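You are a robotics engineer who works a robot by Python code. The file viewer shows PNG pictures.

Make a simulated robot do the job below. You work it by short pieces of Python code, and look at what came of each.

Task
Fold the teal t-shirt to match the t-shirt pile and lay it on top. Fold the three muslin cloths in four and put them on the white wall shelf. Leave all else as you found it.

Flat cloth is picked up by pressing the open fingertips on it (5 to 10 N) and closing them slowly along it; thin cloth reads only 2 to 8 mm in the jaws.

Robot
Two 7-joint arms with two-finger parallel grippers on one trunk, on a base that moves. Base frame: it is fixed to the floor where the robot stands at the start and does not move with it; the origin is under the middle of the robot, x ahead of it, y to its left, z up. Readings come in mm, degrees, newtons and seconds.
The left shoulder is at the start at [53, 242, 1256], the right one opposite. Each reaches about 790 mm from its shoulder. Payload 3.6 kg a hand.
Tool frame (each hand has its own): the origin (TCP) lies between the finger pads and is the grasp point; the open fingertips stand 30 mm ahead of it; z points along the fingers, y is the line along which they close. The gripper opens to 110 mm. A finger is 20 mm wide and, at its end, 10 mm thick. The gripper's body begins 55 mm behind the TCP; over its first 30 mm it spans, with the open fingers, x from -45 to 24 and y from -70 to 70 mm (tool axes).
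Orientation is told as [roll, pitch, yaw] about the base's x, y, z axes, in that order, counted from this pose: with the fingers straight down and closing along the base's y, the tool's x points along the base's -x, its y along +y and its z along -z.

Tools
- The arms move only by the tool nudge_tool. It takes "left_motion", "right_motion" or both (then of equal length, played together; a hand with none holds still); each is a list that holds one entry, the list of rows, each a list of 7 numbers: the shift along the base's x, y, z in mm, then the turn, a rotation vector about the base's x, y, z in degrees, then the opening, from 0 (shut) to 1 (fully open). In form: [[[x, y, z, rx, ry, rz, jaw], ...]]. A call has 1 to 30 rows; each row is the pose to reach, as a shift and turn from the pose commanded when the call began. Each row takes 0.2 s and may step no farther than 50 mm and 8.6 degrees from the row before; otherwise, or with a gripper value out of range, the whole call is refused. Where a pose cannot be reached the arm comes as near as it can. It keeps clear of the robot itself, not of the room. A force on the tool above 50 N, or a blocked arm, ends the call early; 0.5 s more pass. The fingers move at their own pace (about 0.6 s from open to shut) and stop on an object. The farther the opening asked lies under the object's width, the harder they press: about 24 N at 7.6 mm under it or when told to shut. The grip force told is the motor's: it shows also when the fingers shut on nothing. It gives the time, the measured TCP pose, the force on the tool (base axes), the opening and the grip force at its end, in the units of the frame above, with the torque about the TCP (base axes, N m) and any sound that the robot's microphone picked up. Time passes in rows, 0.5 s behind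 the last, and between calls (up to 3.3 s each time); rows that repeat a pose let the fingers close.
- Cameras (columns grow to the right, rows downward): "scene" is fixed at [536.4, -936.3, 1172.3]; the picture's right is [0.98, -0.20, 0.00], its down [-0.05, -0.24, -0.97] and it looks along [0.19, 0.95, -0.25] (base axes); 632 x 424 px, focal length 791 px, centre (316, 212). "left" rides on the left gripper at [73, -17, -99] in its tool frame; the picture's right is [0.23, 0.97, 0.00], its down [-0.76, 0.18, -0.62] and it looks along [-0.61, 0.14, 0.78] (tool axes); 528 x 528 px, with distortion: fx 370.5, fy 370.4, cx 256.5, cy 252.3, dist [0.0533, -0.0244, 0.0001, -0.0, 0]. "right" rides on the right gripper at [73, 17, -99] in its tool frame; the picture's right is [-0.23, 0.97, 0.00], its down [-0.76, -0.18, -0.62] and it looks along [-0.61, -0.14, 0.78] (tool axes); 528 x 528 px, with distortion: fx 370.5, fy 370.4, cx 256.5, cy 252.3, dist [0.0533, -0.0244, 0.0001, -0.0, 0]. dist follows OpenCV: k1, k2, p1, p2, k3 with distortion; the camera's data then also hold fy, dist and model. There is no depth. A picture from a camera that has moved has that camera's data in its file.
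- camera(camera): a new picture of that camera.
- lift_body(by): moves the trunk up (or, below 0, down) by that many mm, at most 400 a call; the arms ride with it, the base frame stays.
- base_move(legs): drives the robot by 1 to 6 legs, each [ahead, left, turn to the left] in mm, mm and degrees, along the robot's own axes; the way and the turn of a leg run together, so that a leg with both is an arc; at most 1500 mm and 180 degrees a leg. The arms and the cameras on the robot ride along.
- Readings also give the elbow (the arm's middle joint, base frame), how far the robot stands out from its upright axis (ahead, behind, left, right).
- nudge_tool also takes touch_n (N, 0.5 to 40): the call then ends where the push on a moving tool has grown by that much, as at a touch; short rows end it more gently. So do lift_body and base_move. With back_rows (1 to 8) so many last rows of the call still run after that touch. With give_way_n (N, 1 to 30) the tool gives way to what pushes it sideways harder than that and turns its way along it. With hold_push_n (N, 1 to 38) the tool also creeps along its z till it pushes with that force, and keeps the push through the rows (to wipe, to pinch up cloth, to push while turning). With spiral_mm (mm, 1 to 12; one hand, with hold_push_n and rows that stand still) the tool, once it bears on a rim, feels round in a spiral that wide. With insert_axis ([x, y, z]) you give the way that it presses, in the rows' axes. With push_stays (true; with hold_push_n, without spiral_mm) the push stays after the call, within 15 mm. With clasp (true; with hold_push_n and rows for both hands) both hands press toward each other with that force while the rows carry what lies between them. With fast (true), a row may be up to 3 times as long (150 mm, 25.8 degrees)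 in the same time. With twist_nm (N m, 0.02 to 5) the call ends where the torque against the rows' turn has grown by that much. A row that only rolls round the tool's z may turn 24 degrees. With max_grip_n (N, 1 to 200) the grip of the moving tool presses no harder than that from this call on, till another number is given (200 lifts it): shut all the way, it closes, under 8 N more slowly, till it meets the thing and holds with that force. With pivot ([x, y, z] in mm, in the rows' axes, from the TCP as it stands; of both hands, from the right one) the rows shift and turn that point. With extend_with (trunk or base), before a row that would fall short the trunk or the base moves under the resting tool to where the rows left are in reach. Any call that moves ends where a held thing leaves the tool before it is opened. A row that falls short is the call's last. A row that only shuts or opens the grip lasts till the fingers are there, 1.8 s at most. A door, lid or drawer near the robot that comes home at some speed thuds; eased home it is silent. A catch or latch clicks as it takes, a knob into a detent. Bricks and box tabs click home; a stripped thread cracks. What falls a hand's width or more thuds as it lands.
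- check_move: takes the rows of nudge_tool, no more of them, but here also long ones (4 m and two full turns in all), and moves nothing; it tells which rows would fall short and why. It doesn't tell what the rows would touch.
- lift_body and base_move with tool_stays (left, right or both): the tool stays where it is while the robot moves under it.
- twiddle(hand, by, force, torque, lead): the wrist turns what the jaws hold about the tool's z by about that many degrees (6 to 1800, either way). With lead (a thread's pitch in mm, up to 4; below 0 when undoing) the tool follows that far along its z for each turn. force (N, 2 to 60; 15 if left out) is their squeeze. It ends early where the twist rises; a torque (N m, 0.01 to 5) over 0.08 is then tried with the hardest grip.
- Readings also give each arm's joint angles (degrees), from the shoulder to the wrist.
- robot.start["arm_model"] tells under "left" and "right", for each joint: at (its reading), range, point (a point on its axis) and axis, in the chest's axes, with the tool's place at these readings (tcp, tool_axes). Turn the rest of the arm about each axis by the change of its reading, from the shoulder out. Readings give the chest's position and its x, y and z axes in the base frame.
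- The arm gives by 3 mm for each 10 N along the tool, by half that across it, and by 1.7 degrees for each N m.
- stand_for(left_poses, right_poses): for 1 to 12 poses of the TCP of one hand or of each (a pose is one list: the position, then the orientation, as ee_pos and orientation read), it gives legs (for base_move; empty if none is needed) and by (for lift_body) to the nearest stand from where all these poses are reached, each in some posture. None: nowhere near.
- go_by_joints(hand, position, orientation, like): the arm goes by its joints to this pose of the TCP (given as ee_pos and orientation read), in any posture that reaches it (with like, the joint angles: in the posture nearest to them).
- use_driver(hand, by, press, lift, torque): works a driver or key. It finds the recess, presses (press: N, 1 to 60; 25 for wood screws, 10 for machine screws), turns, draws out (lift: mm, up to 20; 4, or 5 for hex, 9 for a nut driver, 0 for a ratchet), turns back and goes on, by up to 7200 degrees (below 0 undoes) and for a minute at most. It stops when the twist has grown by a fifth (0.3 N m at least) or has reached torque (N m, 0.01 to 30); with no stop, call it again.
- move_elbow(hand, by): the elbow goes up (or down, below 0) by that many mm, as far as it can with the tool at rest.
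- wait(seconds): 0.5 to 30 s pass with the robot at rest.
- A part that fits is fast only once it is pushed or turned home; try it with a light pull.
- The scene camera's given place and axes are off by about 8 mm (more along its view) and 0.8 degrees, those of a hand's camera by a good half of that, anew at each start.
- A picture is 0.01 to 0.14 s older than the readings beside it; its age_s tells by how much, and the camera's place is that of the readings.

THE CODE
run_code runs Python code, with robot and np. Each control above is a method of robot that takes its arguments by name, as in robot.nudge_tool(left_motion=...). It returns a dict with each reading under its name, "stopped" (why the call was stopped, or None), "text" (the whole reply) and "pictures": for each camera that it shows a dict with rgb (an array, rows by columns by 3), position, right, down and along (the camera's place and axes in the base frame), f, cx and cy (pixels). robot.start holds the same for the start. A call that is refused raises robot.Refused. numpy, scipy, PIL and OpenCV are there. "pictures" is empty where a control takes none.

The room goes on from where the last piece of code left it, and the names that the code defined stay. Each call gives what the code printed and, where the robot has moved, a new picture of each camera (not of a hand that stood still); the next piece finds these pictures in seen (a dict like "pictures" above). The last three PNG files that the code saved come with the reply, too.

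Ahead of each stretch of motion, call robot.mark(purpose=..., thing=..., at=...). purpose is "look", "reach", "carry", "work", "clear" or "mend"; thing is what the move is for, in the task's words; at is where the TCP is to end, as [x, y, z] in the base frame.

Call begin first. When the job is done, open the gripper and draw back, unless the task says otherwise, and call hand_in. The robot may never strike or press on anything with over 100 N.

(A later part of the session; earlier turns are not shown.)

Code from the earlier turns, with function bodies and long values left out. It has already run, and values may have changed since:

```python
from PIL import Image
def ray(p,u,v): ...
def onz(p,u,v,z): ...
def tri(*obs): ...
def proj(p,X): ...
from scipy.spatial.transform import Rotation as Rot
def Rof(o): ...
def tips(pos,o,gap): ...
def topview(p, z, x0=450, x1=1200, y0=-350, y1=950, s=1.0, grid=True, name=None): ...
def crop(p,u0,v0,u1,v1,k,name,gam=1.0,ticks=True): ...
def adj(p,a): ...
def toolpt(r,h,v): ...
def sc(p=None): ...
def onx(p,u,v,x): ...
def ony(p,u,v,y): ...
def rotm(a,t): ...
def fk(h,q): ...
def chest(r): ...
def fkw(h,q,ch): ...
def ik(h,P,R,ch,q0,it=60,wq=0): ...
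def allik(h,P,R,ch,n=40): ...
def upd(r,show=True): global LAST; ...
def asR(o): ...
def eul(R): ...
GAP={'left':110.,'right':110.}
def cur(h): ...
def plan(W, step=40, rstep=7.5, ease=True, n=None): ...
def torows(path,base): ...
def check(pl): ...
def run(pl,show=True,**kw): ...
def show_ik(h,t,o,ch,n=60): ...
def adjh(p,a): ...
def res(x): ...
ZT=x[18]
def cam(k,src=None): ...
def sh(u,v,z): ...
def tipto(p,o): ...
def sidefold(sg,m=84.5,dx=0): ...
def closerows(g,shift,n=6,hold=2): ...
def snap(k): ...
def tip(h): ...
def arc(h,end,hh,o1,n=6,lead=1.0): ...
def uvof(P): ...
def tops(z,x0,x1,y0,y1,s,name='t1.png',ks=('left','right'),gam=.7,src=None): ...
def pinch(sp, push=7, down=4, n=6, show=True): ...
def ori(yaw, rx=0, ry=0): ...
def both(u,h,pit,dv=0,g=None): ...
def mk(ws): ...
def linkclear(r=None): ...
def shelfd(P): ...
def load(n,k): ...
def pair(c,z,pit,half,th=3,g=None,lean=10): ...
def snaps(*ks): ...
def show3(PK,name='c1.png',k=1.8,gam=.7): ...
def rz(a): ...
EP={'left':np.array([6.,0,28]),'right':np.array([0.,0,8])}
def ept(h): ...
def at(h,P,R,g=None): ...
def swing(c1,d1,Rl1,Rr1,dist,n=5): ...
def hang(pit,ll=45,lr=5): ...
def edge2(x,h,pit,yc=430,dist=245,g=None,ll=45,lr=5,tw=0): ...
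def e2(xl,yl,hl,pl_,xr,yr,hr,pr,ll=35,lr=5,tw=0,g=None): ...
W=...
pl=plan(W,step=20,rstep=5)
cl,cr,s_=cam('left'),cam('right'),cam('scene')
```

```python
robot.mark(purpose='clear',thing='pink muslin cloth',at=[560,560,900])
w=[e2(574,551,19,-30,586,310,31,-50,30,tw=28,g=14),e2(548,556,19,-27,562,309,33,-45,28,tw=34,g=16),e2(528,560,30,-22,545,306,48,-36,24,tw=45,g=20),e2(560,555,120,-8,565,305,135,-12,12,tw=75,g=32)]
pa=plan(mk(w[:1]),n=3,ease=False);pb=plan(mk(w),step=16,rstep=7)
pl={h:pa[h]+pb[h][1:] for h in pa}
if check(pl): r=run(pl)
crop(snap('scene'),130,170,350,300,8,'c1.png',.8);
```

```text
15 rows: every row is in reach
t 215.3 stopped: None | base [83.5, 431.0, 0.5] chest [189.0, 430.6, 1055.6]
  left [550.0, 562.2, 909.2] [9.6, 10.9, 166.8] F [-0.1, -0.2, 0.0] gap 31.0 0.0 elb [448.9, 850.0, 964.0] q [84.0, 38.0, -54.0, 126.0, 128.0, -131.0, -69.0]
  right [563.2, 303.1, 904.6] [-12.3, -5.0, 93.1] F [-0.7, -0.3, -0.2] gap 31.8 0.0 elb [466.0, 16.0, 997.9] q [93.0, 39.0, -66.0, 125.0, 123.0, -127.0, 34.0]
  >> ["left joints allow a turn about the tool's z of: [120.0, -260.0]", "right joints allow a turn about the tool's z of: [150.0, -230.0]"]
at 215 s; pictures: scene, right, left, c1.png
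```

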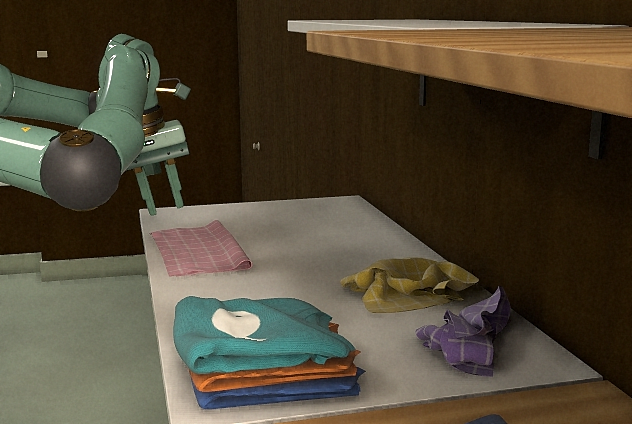

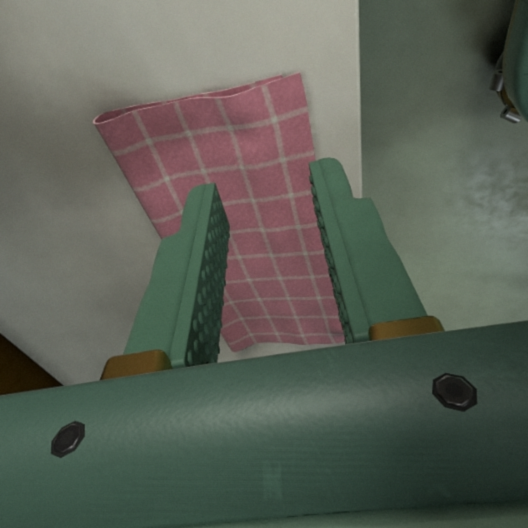

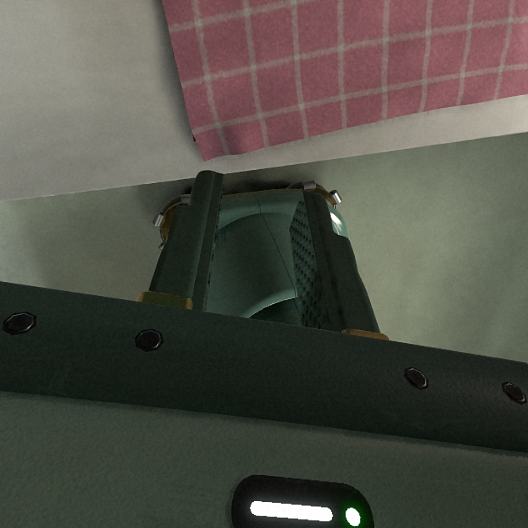

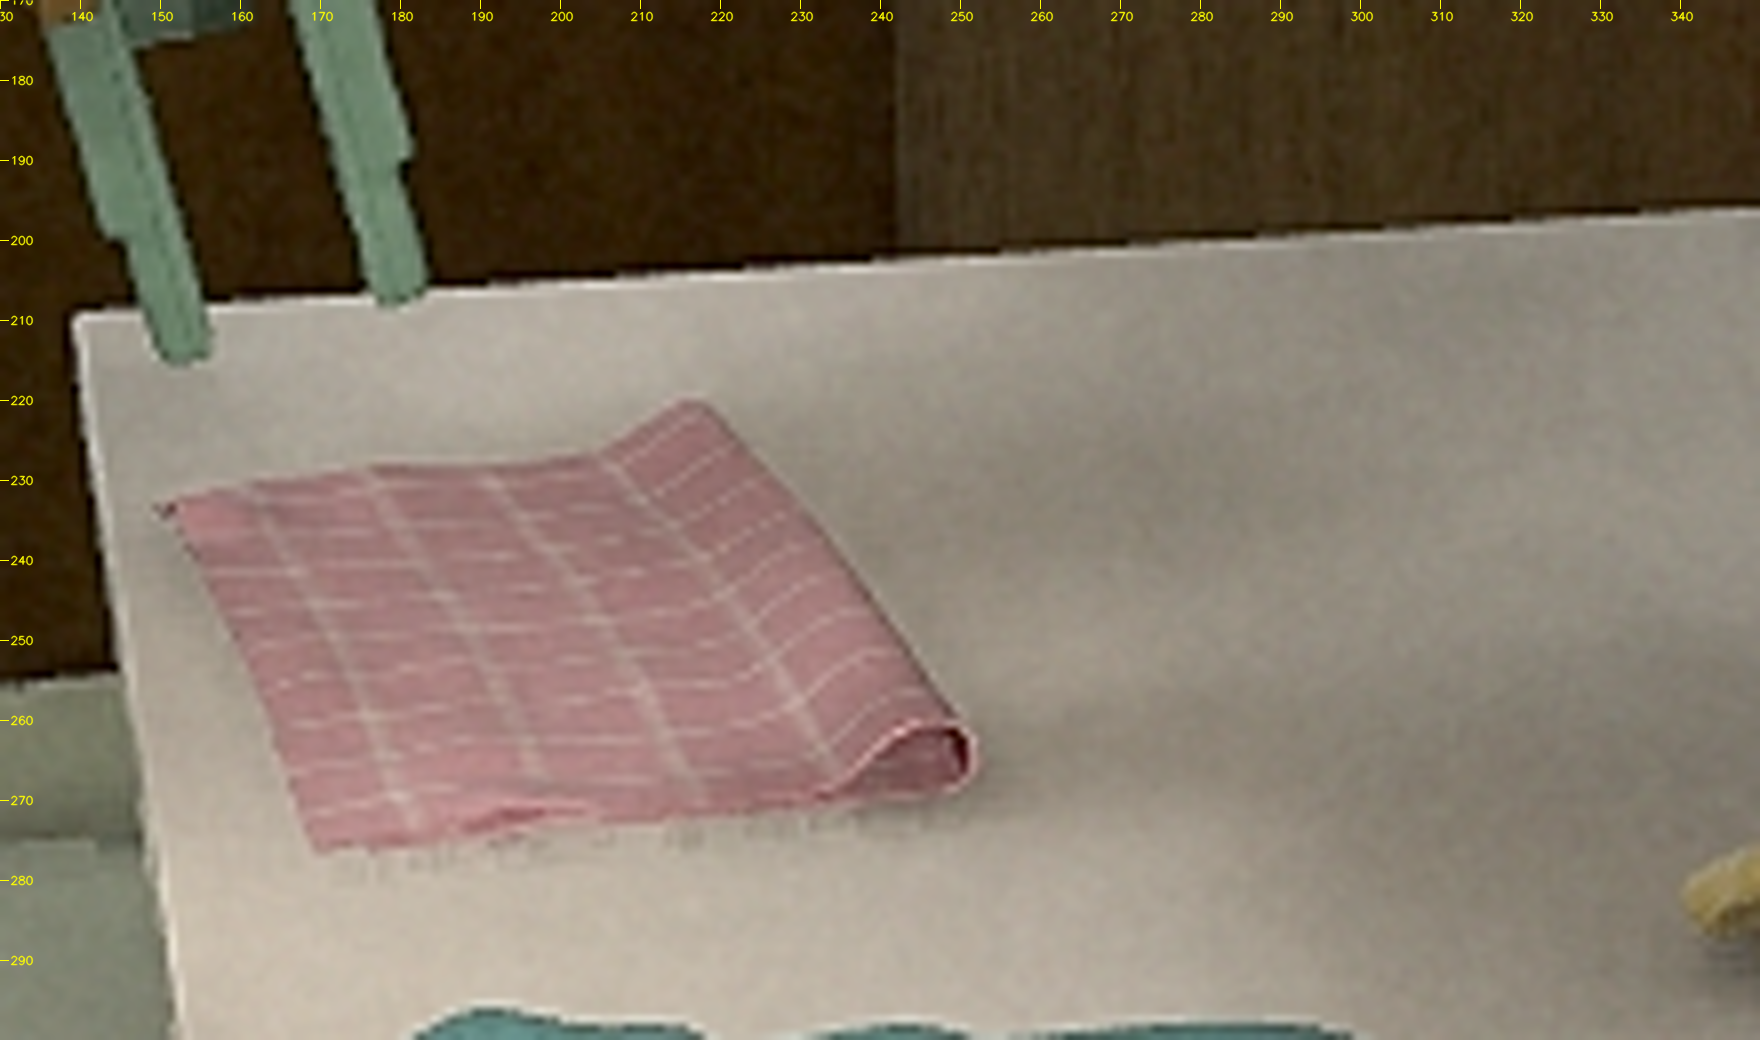

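```python
import inspect
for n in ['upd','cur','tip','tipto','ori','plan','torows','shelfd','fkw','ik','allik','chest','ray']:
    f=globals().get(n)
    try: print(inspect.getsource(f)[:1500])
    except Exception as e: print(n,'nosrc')
print(EP,GAP)
PK=snaps('left','right','scene')
show3(PK,'c1.png',1.8)
ims=[topview(PK[k],ZT+4,500,780,250,640,2.4) for k in('left','right')]
Image.fromarray(((np.hstack(ims)/255.)**.7*255).astype(np.uint8)).save('t1.png')
crop(PK['scene'],0,0,632,424,2.5,'s1.png',.8);
```

```text
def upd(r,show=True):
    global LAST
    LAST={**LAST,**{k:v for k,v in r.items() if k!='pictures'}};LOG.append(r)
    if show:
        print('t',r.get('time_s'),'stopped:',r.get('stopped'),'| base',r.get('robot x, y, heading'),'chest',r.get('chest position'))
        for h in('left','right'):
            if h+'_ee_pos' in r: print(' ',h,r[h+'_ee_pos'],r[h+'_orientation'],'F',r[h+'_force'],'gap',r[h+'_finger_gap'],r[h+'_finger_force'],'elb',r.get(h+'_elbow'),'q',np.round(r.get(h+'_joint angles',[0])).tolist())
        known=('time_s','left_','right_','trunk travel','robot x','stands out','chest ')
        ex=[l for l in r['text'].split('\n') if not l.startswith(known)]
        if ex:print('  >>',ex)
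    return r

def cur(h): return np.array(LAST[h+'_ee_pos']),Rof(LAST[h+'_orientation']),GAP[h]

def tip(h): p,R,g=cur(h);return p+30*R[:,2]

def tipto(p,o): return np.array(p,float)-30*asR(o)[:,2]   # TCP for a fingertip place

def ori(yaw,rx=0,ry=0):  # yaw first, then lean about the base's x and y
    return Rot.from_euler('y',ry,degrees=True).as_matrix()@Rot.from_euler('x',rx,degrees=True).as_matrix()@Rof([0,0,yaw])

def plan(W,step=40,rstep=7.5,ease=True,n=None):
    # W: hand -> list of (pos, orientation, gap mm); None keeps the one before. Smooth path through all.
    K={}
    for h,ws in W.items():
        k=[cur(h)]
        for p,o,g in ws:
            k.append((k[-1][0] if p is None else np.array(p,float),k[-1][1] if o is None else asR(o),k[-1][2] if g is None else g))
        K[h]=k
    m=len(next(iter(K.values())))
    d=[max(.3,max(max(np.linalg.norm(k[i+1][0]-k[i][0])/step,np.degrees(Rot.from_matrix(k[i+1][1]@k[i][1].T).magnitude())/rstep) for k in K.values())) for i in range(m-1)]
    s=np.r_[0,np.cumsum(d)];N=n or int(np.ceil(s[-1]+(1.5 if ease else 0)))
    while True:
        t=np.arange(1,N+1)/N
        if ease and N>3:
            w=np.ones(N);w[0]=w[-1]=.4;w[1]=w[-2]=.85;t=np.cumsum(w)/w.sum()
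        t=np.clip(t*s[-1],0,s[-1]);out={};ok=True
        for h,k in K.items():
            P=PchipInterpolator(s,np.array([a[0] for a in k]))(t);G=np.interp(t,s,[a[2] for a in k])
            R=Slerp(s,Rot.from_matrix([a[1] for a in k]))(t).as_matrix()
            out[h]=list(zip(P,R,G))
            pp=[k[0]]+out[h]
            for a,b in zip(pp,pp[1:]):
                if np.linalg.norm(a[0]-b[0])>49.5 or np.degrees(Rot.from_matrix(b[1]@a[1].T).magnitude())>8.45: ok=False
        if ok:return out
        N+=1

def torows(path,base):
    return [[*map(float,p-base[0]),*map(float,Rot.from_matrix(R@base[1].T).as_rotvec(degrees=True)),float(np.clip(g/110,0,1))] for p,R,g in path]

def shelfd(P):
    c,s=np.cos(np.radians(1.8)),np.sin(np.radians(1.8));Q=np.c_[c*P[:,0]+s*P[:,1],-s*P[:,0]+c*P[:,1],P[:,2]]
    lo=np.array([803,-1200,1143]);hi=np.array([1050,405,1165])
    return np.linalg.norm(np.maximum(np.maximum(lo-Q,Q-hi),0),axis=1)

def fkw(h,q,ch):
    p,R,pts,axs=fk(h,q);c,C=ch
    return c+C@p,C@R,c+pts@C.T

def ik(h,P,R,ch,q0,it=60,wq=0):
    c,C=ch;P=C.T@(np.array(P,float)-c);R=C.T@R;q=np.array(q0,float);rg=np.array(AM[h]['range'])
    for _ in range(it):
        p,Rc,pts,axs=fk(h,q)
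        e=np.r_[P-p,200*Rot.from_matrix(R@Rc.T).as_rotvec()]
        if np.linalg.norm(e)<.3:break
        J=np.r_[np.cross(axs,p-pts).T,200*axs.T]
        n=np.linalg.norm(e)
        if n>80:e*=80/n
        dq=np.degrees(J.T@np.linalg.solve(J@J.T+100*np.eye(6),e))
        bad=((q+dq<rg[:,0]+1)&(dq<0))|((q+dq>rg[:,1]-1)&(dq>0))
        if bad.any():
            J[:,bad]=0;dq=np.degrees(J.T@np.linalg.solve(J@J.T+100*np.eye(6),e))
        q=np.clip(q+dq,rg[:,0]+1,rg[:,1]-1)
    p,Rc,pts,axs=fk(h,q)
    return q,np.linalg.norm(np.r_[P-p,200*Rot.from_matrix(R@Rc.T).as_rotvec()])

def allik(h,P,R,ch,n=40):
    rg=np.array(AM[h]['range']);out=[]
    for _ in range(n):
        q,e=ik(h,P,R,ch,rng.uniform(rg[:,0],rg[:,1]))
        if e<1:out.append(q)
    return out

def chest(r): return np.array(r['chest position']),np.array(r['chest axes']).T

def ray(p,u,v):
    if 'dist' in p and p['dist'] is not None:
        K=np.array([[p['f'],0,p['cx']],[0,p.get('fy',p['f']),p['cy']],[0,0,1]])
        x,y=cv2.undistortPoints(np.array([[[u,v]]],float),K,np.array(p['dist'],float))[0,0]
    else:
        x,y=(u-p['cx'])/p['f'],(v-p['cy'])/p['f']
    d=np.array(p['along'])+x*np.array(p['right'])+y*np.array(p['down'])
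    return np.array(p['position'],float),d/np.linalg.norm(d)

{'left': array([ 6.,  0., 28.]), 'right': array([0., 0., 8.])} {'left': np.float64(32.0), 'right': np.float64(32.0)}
at 215 s; pictures: c1.png, t1.png, s1.png
```

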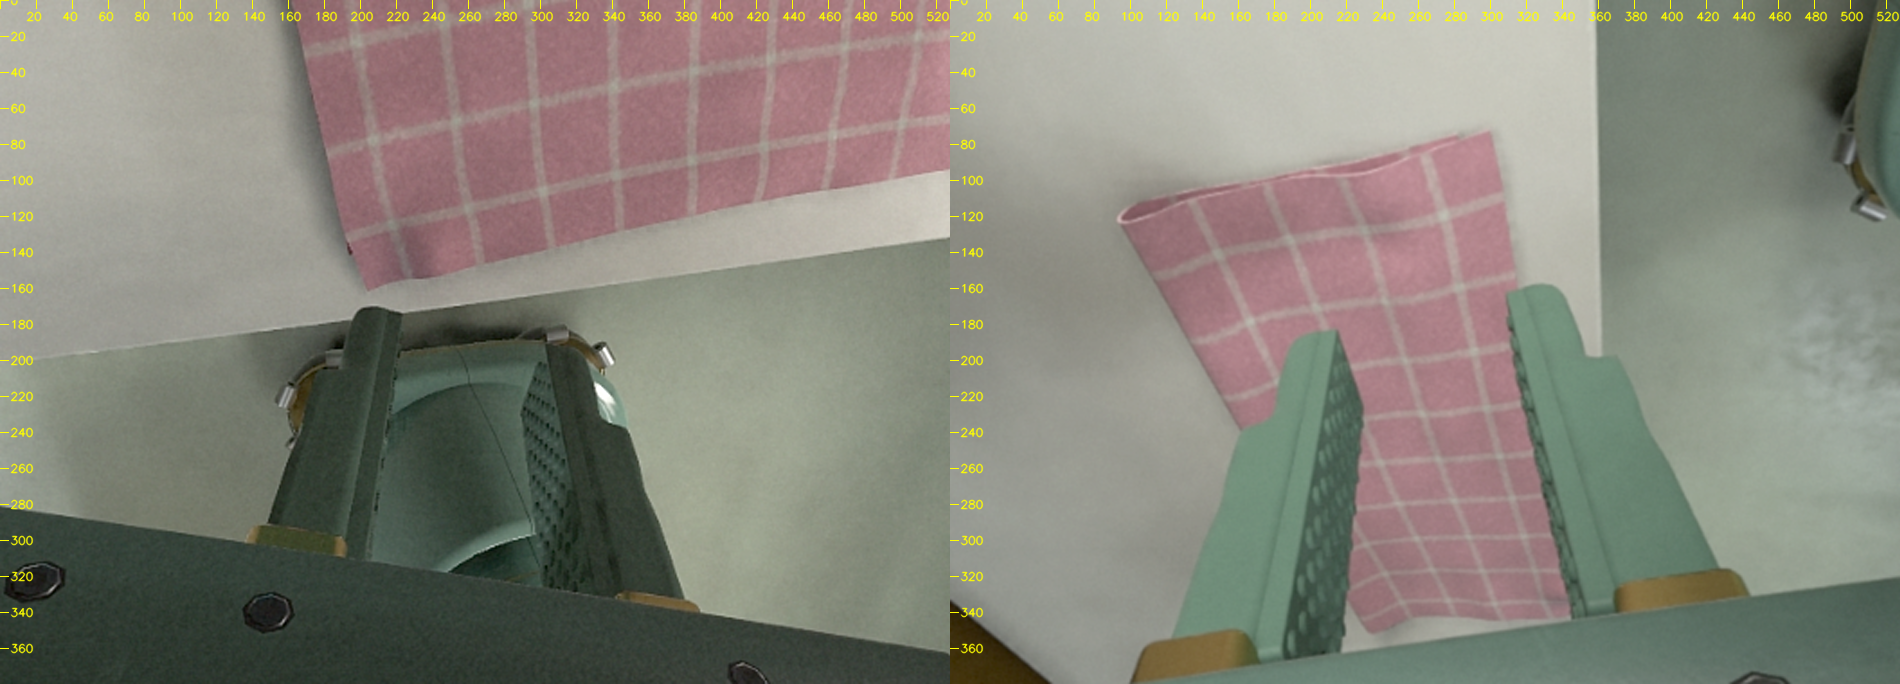

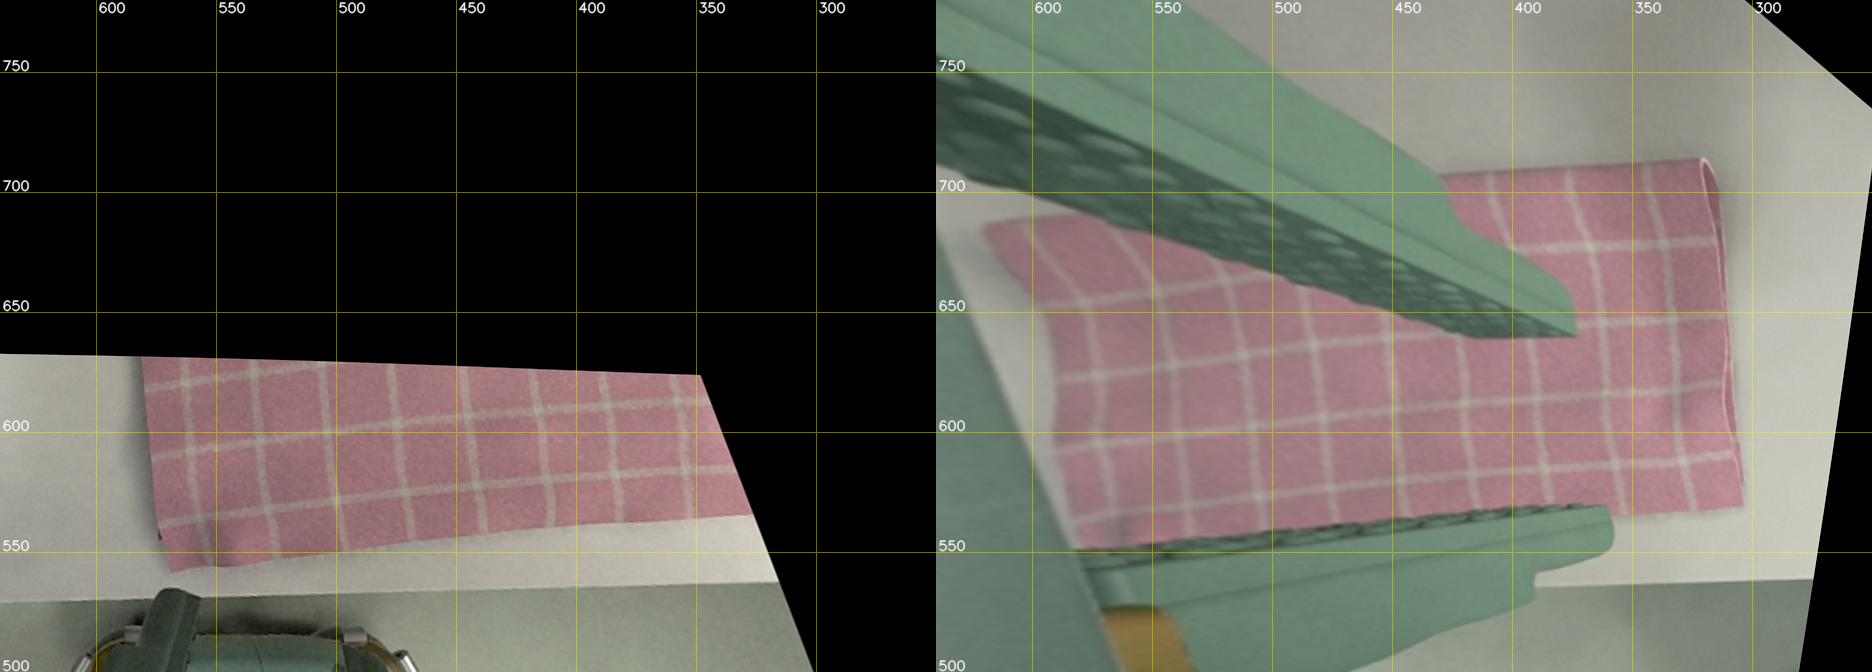

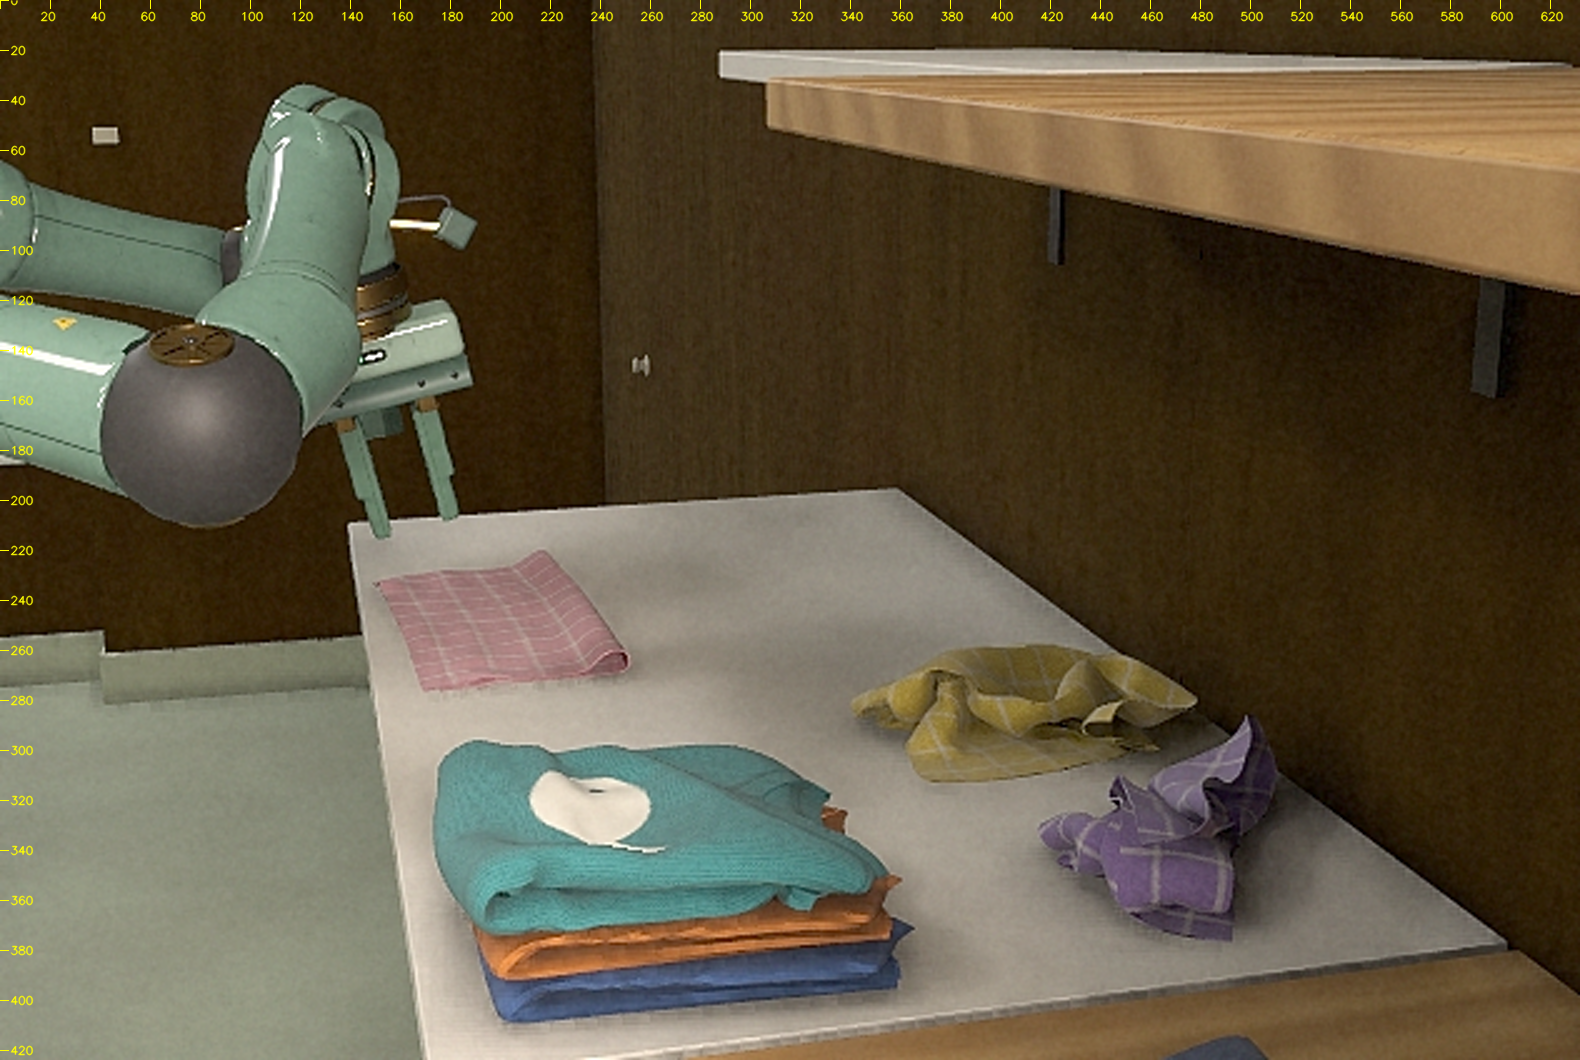

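```python
print(tri((PK['scene'],216,220),(PK['right'],234,351)), tri((PK['scene'],251,264),(PK['right'],93,120)))
def ridge(c,z,half,th,g,lean=12,pit=0):
    # hands one behind the other; th = direction of the ridge line (left hand at its far end)
    Z=rz(th);a=Z@ori(-180,0,lean);b=Z@ori(0,0,-lean);d=Z@[half,0,0];c=np.r_[c,z]
    Q=Rot.from_euler('y',pit,degrees=True).as_matrix();a=Q@a;b=Q@b
    return (tipto(c+d,a),a,g),(tipto(c-d,b),b,g)
c=np.array([630,446.3]);th=6.5
w=ridge(c,ZT+14,42,th,38)
print(w[0][1][:,2],w[1][1][:,2])
w0=ridge(c,ZT+55,50,th,38)
wl=(np.array([640,520,895.]),rz(th)@ori(-186,5,10),36);wr=(np.array([560,375,885.]),ori(45,0,-12),36)
pl=plan(mk([(wl,wr),w0,w]));check(pl)
```

```text
(array([675.4, 599. , 775.8]), [2.2, 2.2]) (array([706.4, 315.5, 772. ]), [2.2, 2.2])
[-0.2065752  -0.02353627 -0.9781476 ] [ 0.2065752   0.02353627 -0.9781476 ]
15 rows: every row is in reach
at 215 s; pictures: scene
```

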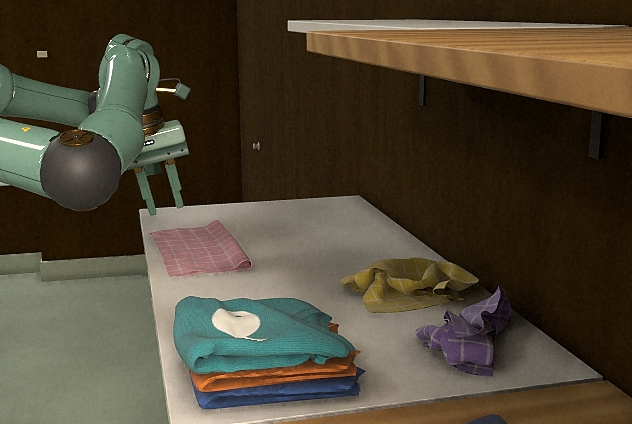

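```python
c=np.array([630,447.5]);th=7.5
w=ridge(c,ZT+17,42,th,38);w0=ridge(c,ZT+55,50,th,38)
robot.mark(purpose='reach',thing='pink muslin cloth',at=[float(v) for v in w[0][0]])
pl=plan(mk([(wl,wr),w0,w]))
if check(pl): run(pl)
PK=snaps('left','right','scene')
show3(PK,'c1.png',1.8)
ims=[topview(PK[k],ZT+4,520,740,340,560,3.6) for k in('left','right')]
Image.fromarray(((np.hstack(ims)/255.)**.7*255).astype(np.uint8)).save('t1.png')
print(tip('left'),tip('right'))
```

```text
14 rows: every row is in reach
t 218.7 stopped: None | base [83.5, 431.0, 0.5] chest [189.0, 430.6, 1055.6]
  left [677.9, 453.5, 808.9] [-0.3, -12.0, -172.5] F [-0.4, -0.5, 0.3] gap 37.0 0.0 elb [508.9, 659.2, 973.9] q [91.0, 2.0, -70.0, 56.0, 123.0, -130.0, -74.0]
  right [582.5, 440.9, 808.7] [-0.2, -11.8, 7.3] F [-0.9, -0.7, 0.2] gap 37.8 0.0 elb [515.1, 149.0, 996.1] q [97.0, 13.0, -89.0, 103.0, 103.0, -109.0, 118.0]
  >> ["left joints allow a turn about the tool's z of: [110.0, -270.0]", "right joints allow a turn about the tool's z of: [60.0, -300.0]"]
[671.69559253 452.8416086  779.55597422] [588.598424   441.57565084 779.33415725]
at 219 s; pictures: scene, right, left, c1.png, t1.png
```

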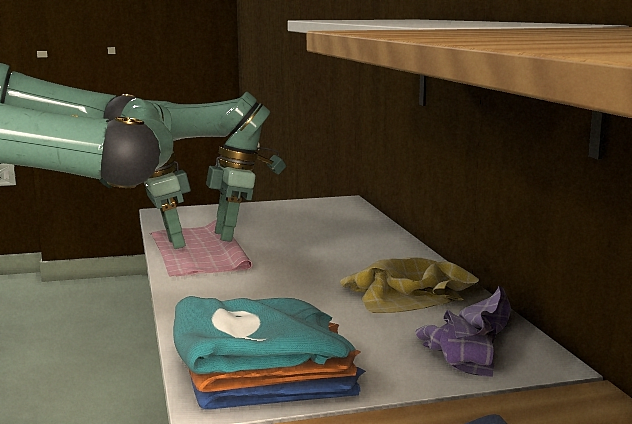

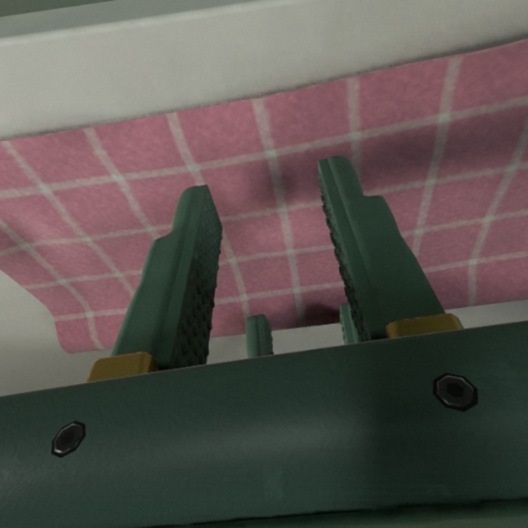

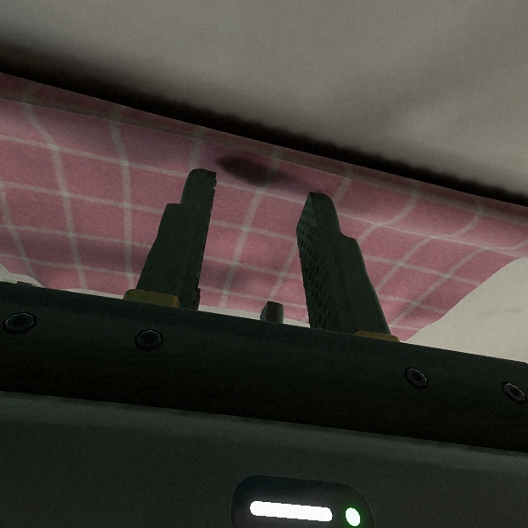

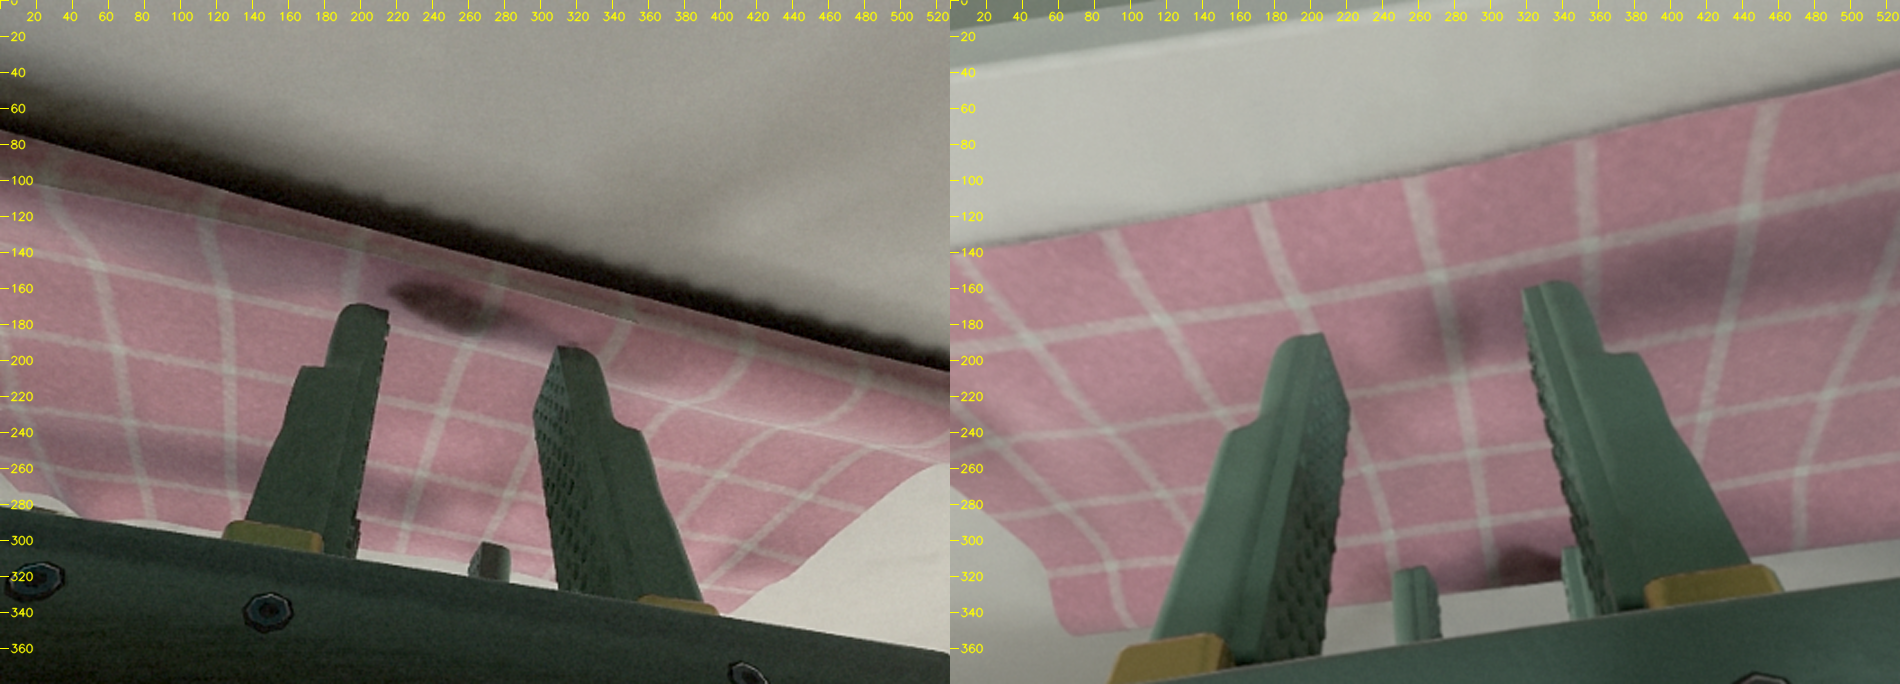

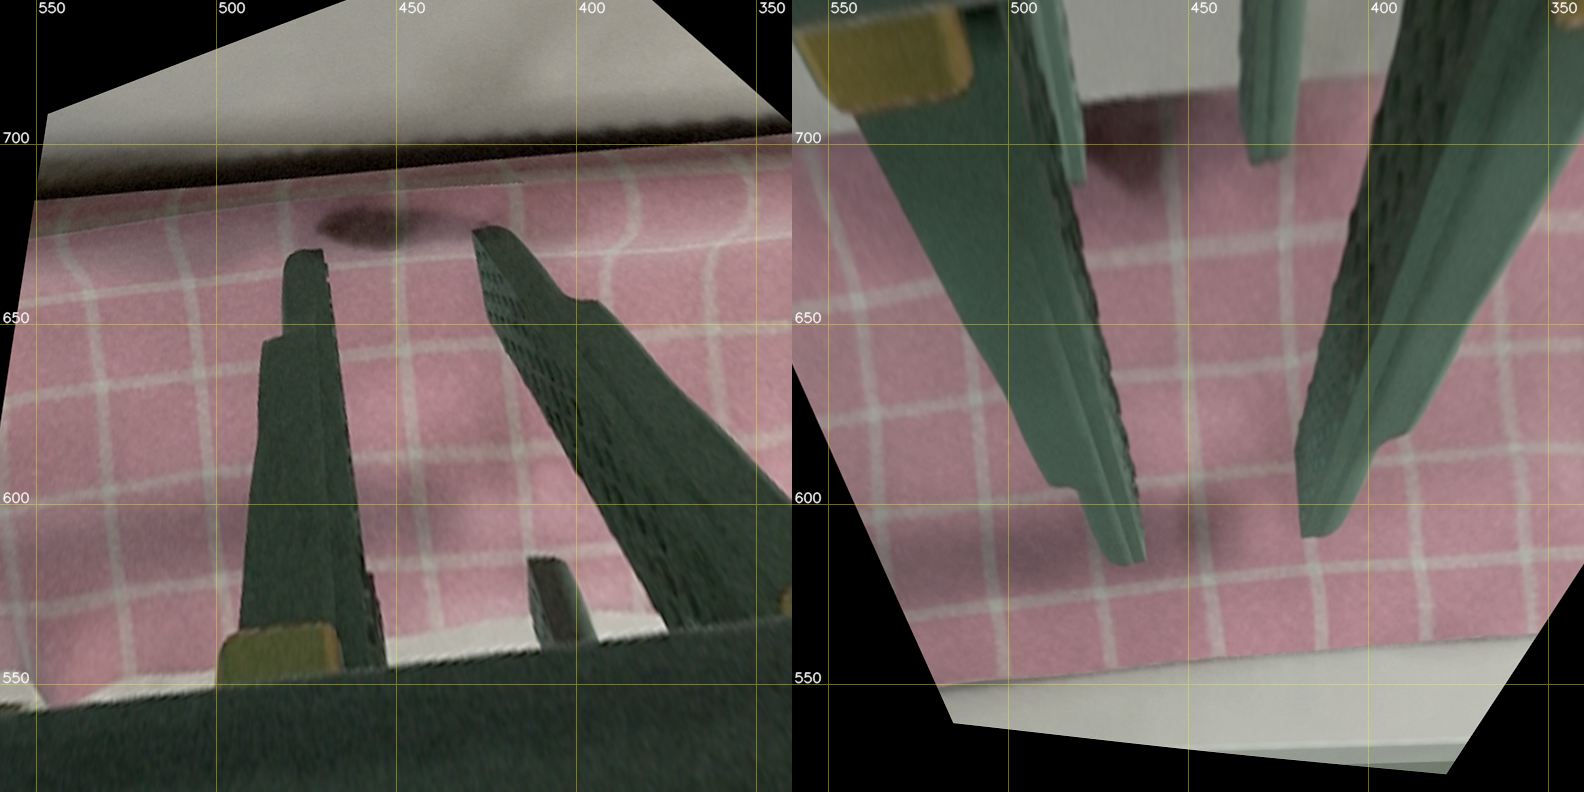

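```python
robot.mark(purpose='work',thing='pink muslin cloth',at=[678,453,795])
r=pinch({'left':((0,0),(1,0)),'right':((0,0),(0,2))},push=7,down=11,n=7)
PK=snaps('left','right','scene');show3(PK,'c1.png',1.8)
crop(PK['scene'],130,170,290,290,7,'s1.png',.8);
```

```text
press {'left': ([677.4, 453.0, 794.7], [-2.0, -0.1, 8.3]), 'right': ([582.7, 443.1, 798.1], [0.2, -2.3, 9.5])}
t 227.9 stopped: None | base [83.5, 431.0, 0.5] chest [188.2, 430.5, 1055.8]
  left [677.1, 452.5, 794.8] [0.0, -11.8, -172.6] F [-2.0, -1.0, 7.7] gap 3.0 24.2 elb [507.1, 657.2, 964.9] q [89.0, 2.0, -69.0, 56.0, 120.0, -128.0, -76.0]
  right [582.7, 443.5, 798.1] [0.1, -12.4, 7.5] F [1.4, 0.9, 7.5] gap 6.0 2.7 elb [514.0, 150.1, 986.9] q [95.0, 13.0, -89.0, 103.0, 101.0, -108.0, 117.0]
  >> ["left joints allow a turn about the tool's z of: [110.0, -280.0]", "right joints allow a turn about the tool's z of: [60.0, -290.0]"]
at 228 s; pictures: scene, right, left, c1.png, s1.png
```

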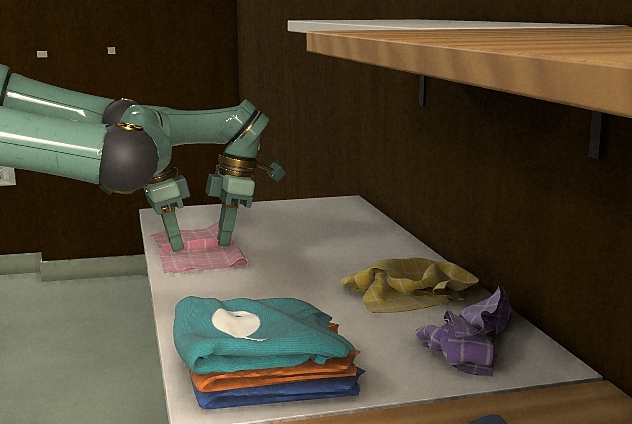

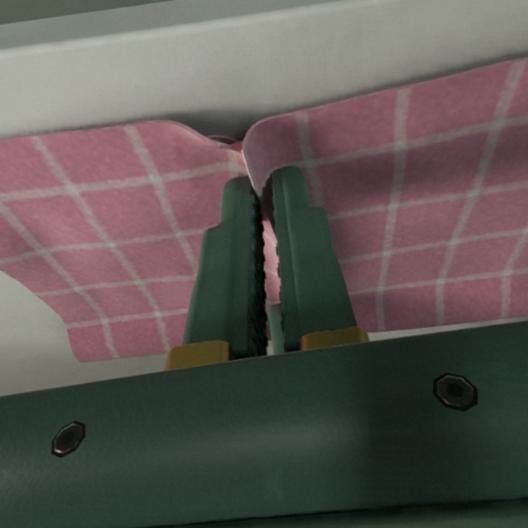

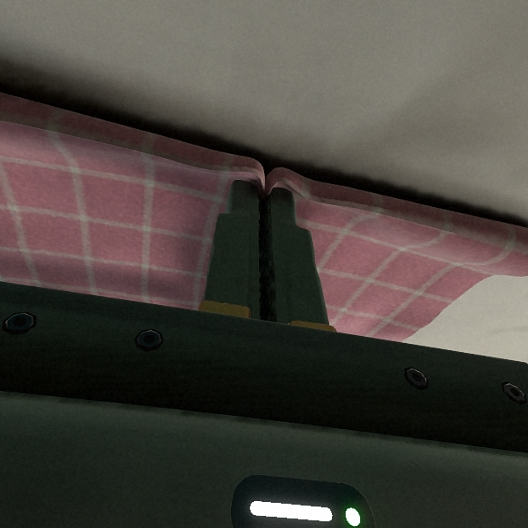

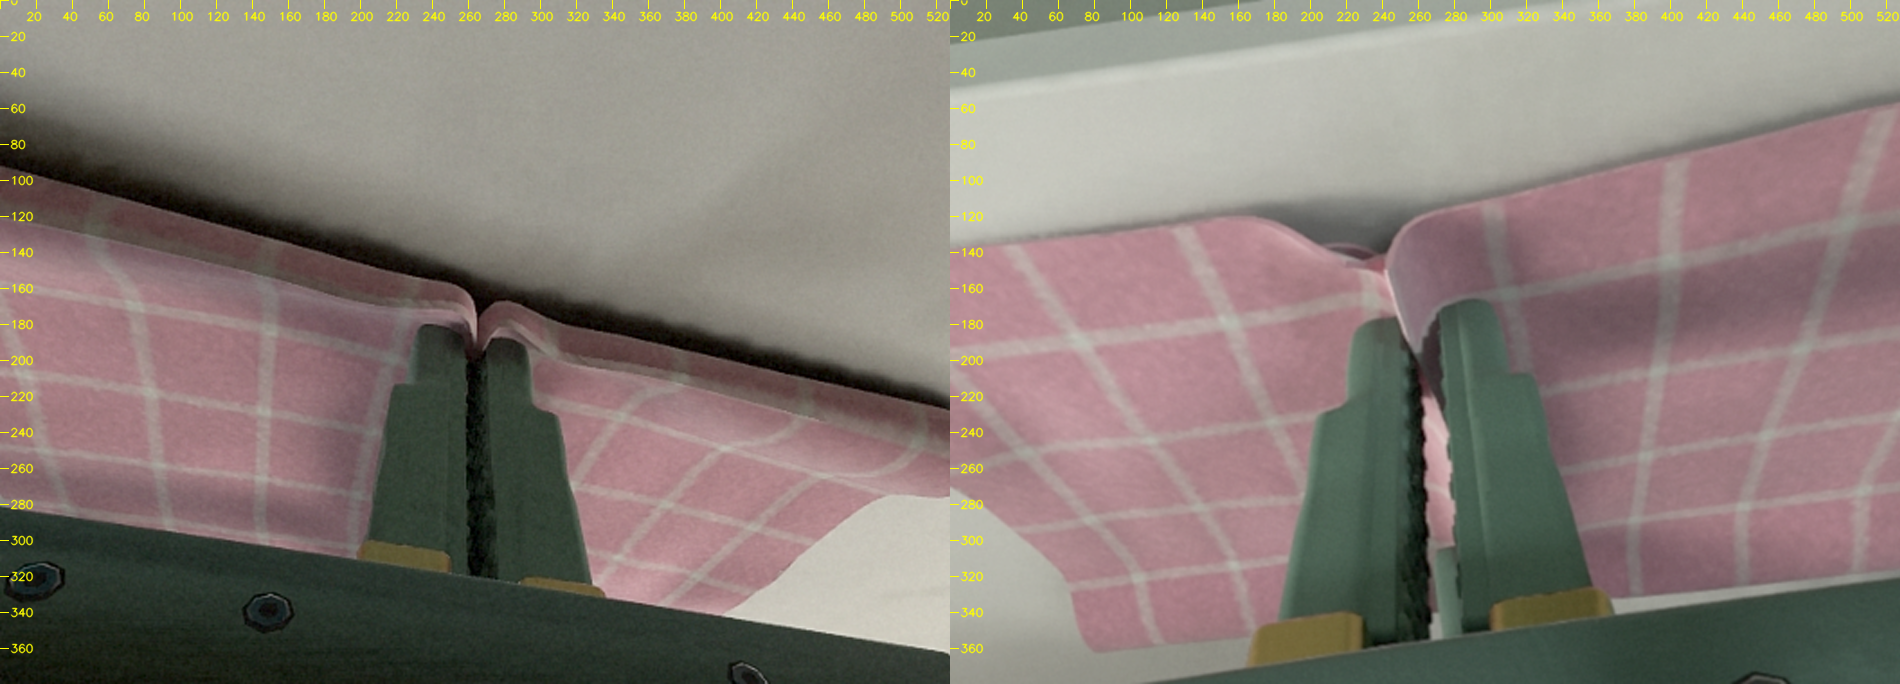

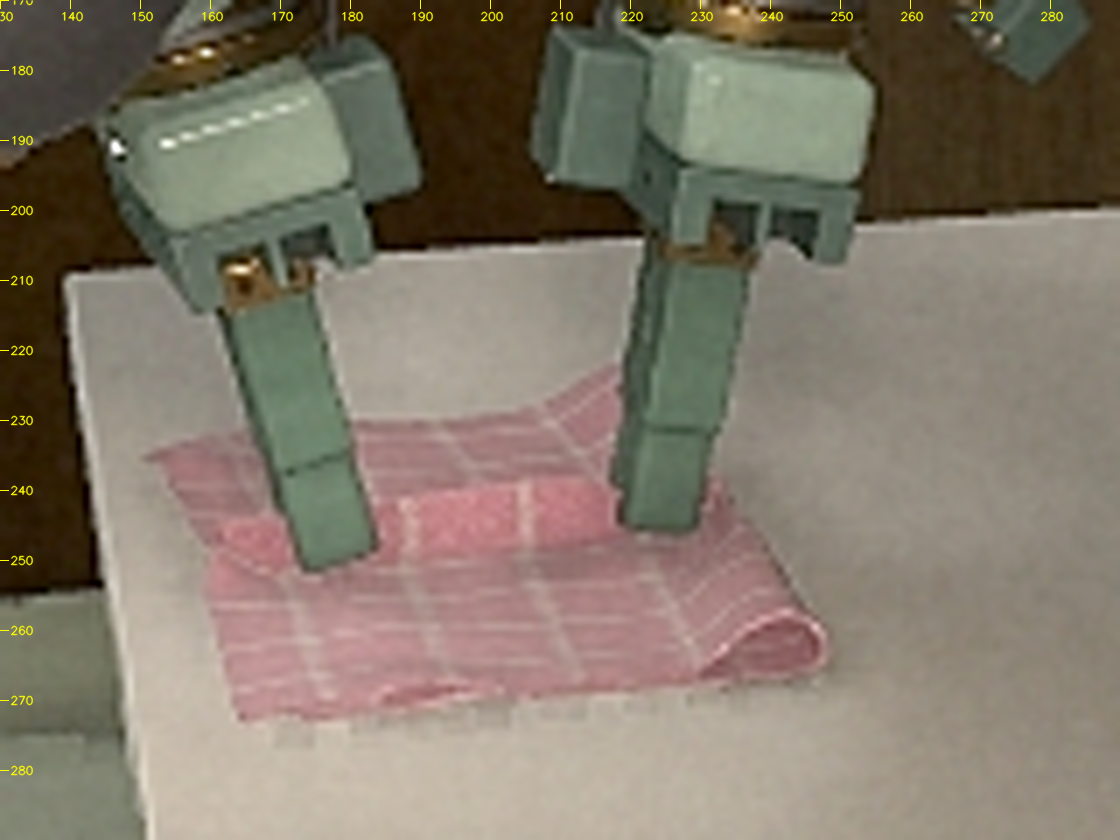

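```python
r=robot.camera(camera='right');print(r['text'][:900])
r=robot.check_move(right_motion=[[[0,0,1,0,0,0,0]]]);print(r['text'][:300])
crop(snap('right'),150,100,400,330,4,'c1.png',.7);
```

```text
taken
every row is in reach
at 228 s; pictures: scene, c1.png
```

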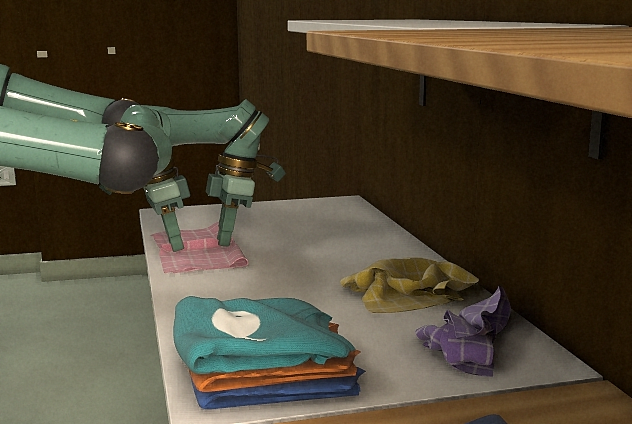

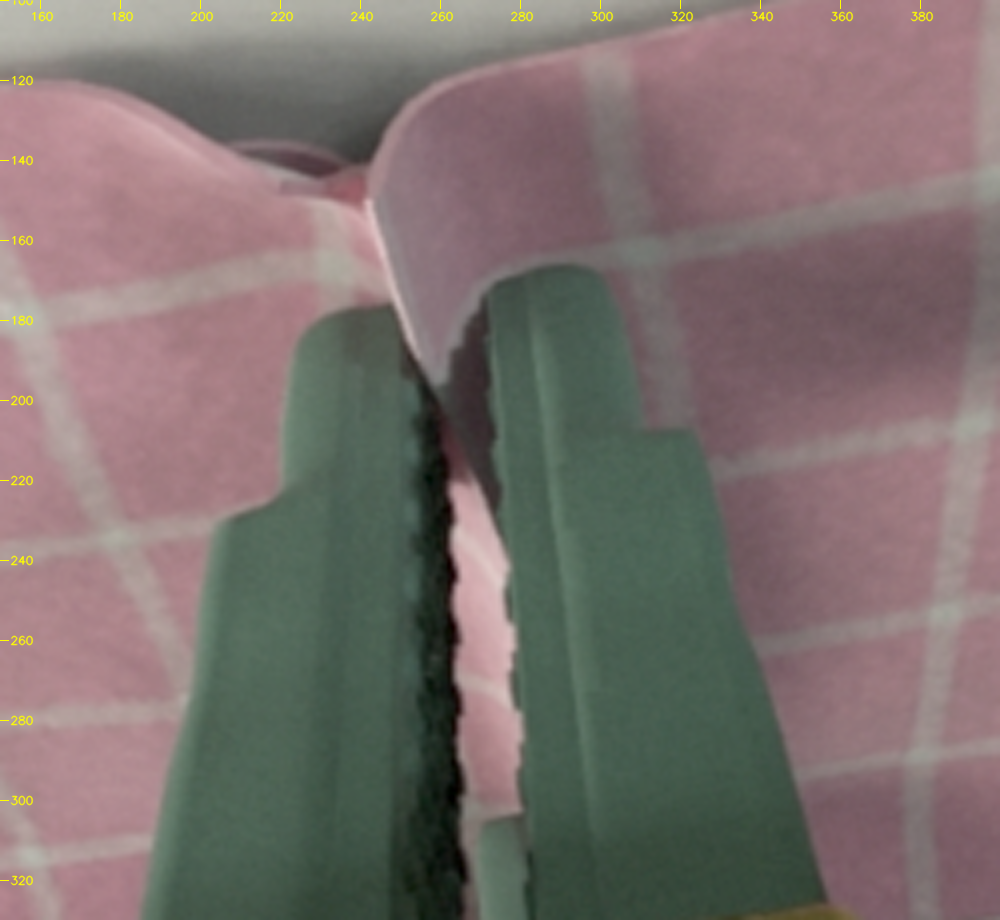

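```python
r=upd(robot.nudge_tool(right_motion=[[[0,0,0.3,0,0,0,0],[0,0,0.6,0,0,0,0]]]))
crop(snap('right'),150,100,400,330,4,'c1.png',.7);
```

```text
t 228.4 stopped: None | base [83.5, 431.0, 0.5] chest [188.3, 430.6, 1055.7]
  left [677.1, 452.5, 794.8] [0.0, -11.8, -172.6] F [-2.3, -0.8, 8.1] gap 3.0 23.8 elb [507.1, 657.2, 964.9] q [89.0, 2.0, -69.0, 56.0, 120.0, -128.0, -76.0]
  right [582.7, 443.3, 798.2] [0.1, -12.4, 7.5] F [1.7, 1.0, 5.6] gap 6.0 2.9 elb [514.0, 150.0, 988.0] q [95.0, 13.0, -90.0, 103.0, 101.0, -108.0, 117.0]
  >> ["right joints allow a turn about the tool's z of: [60.0, -290.0]"]
at 228 s; pictures: scene, c1.png
```

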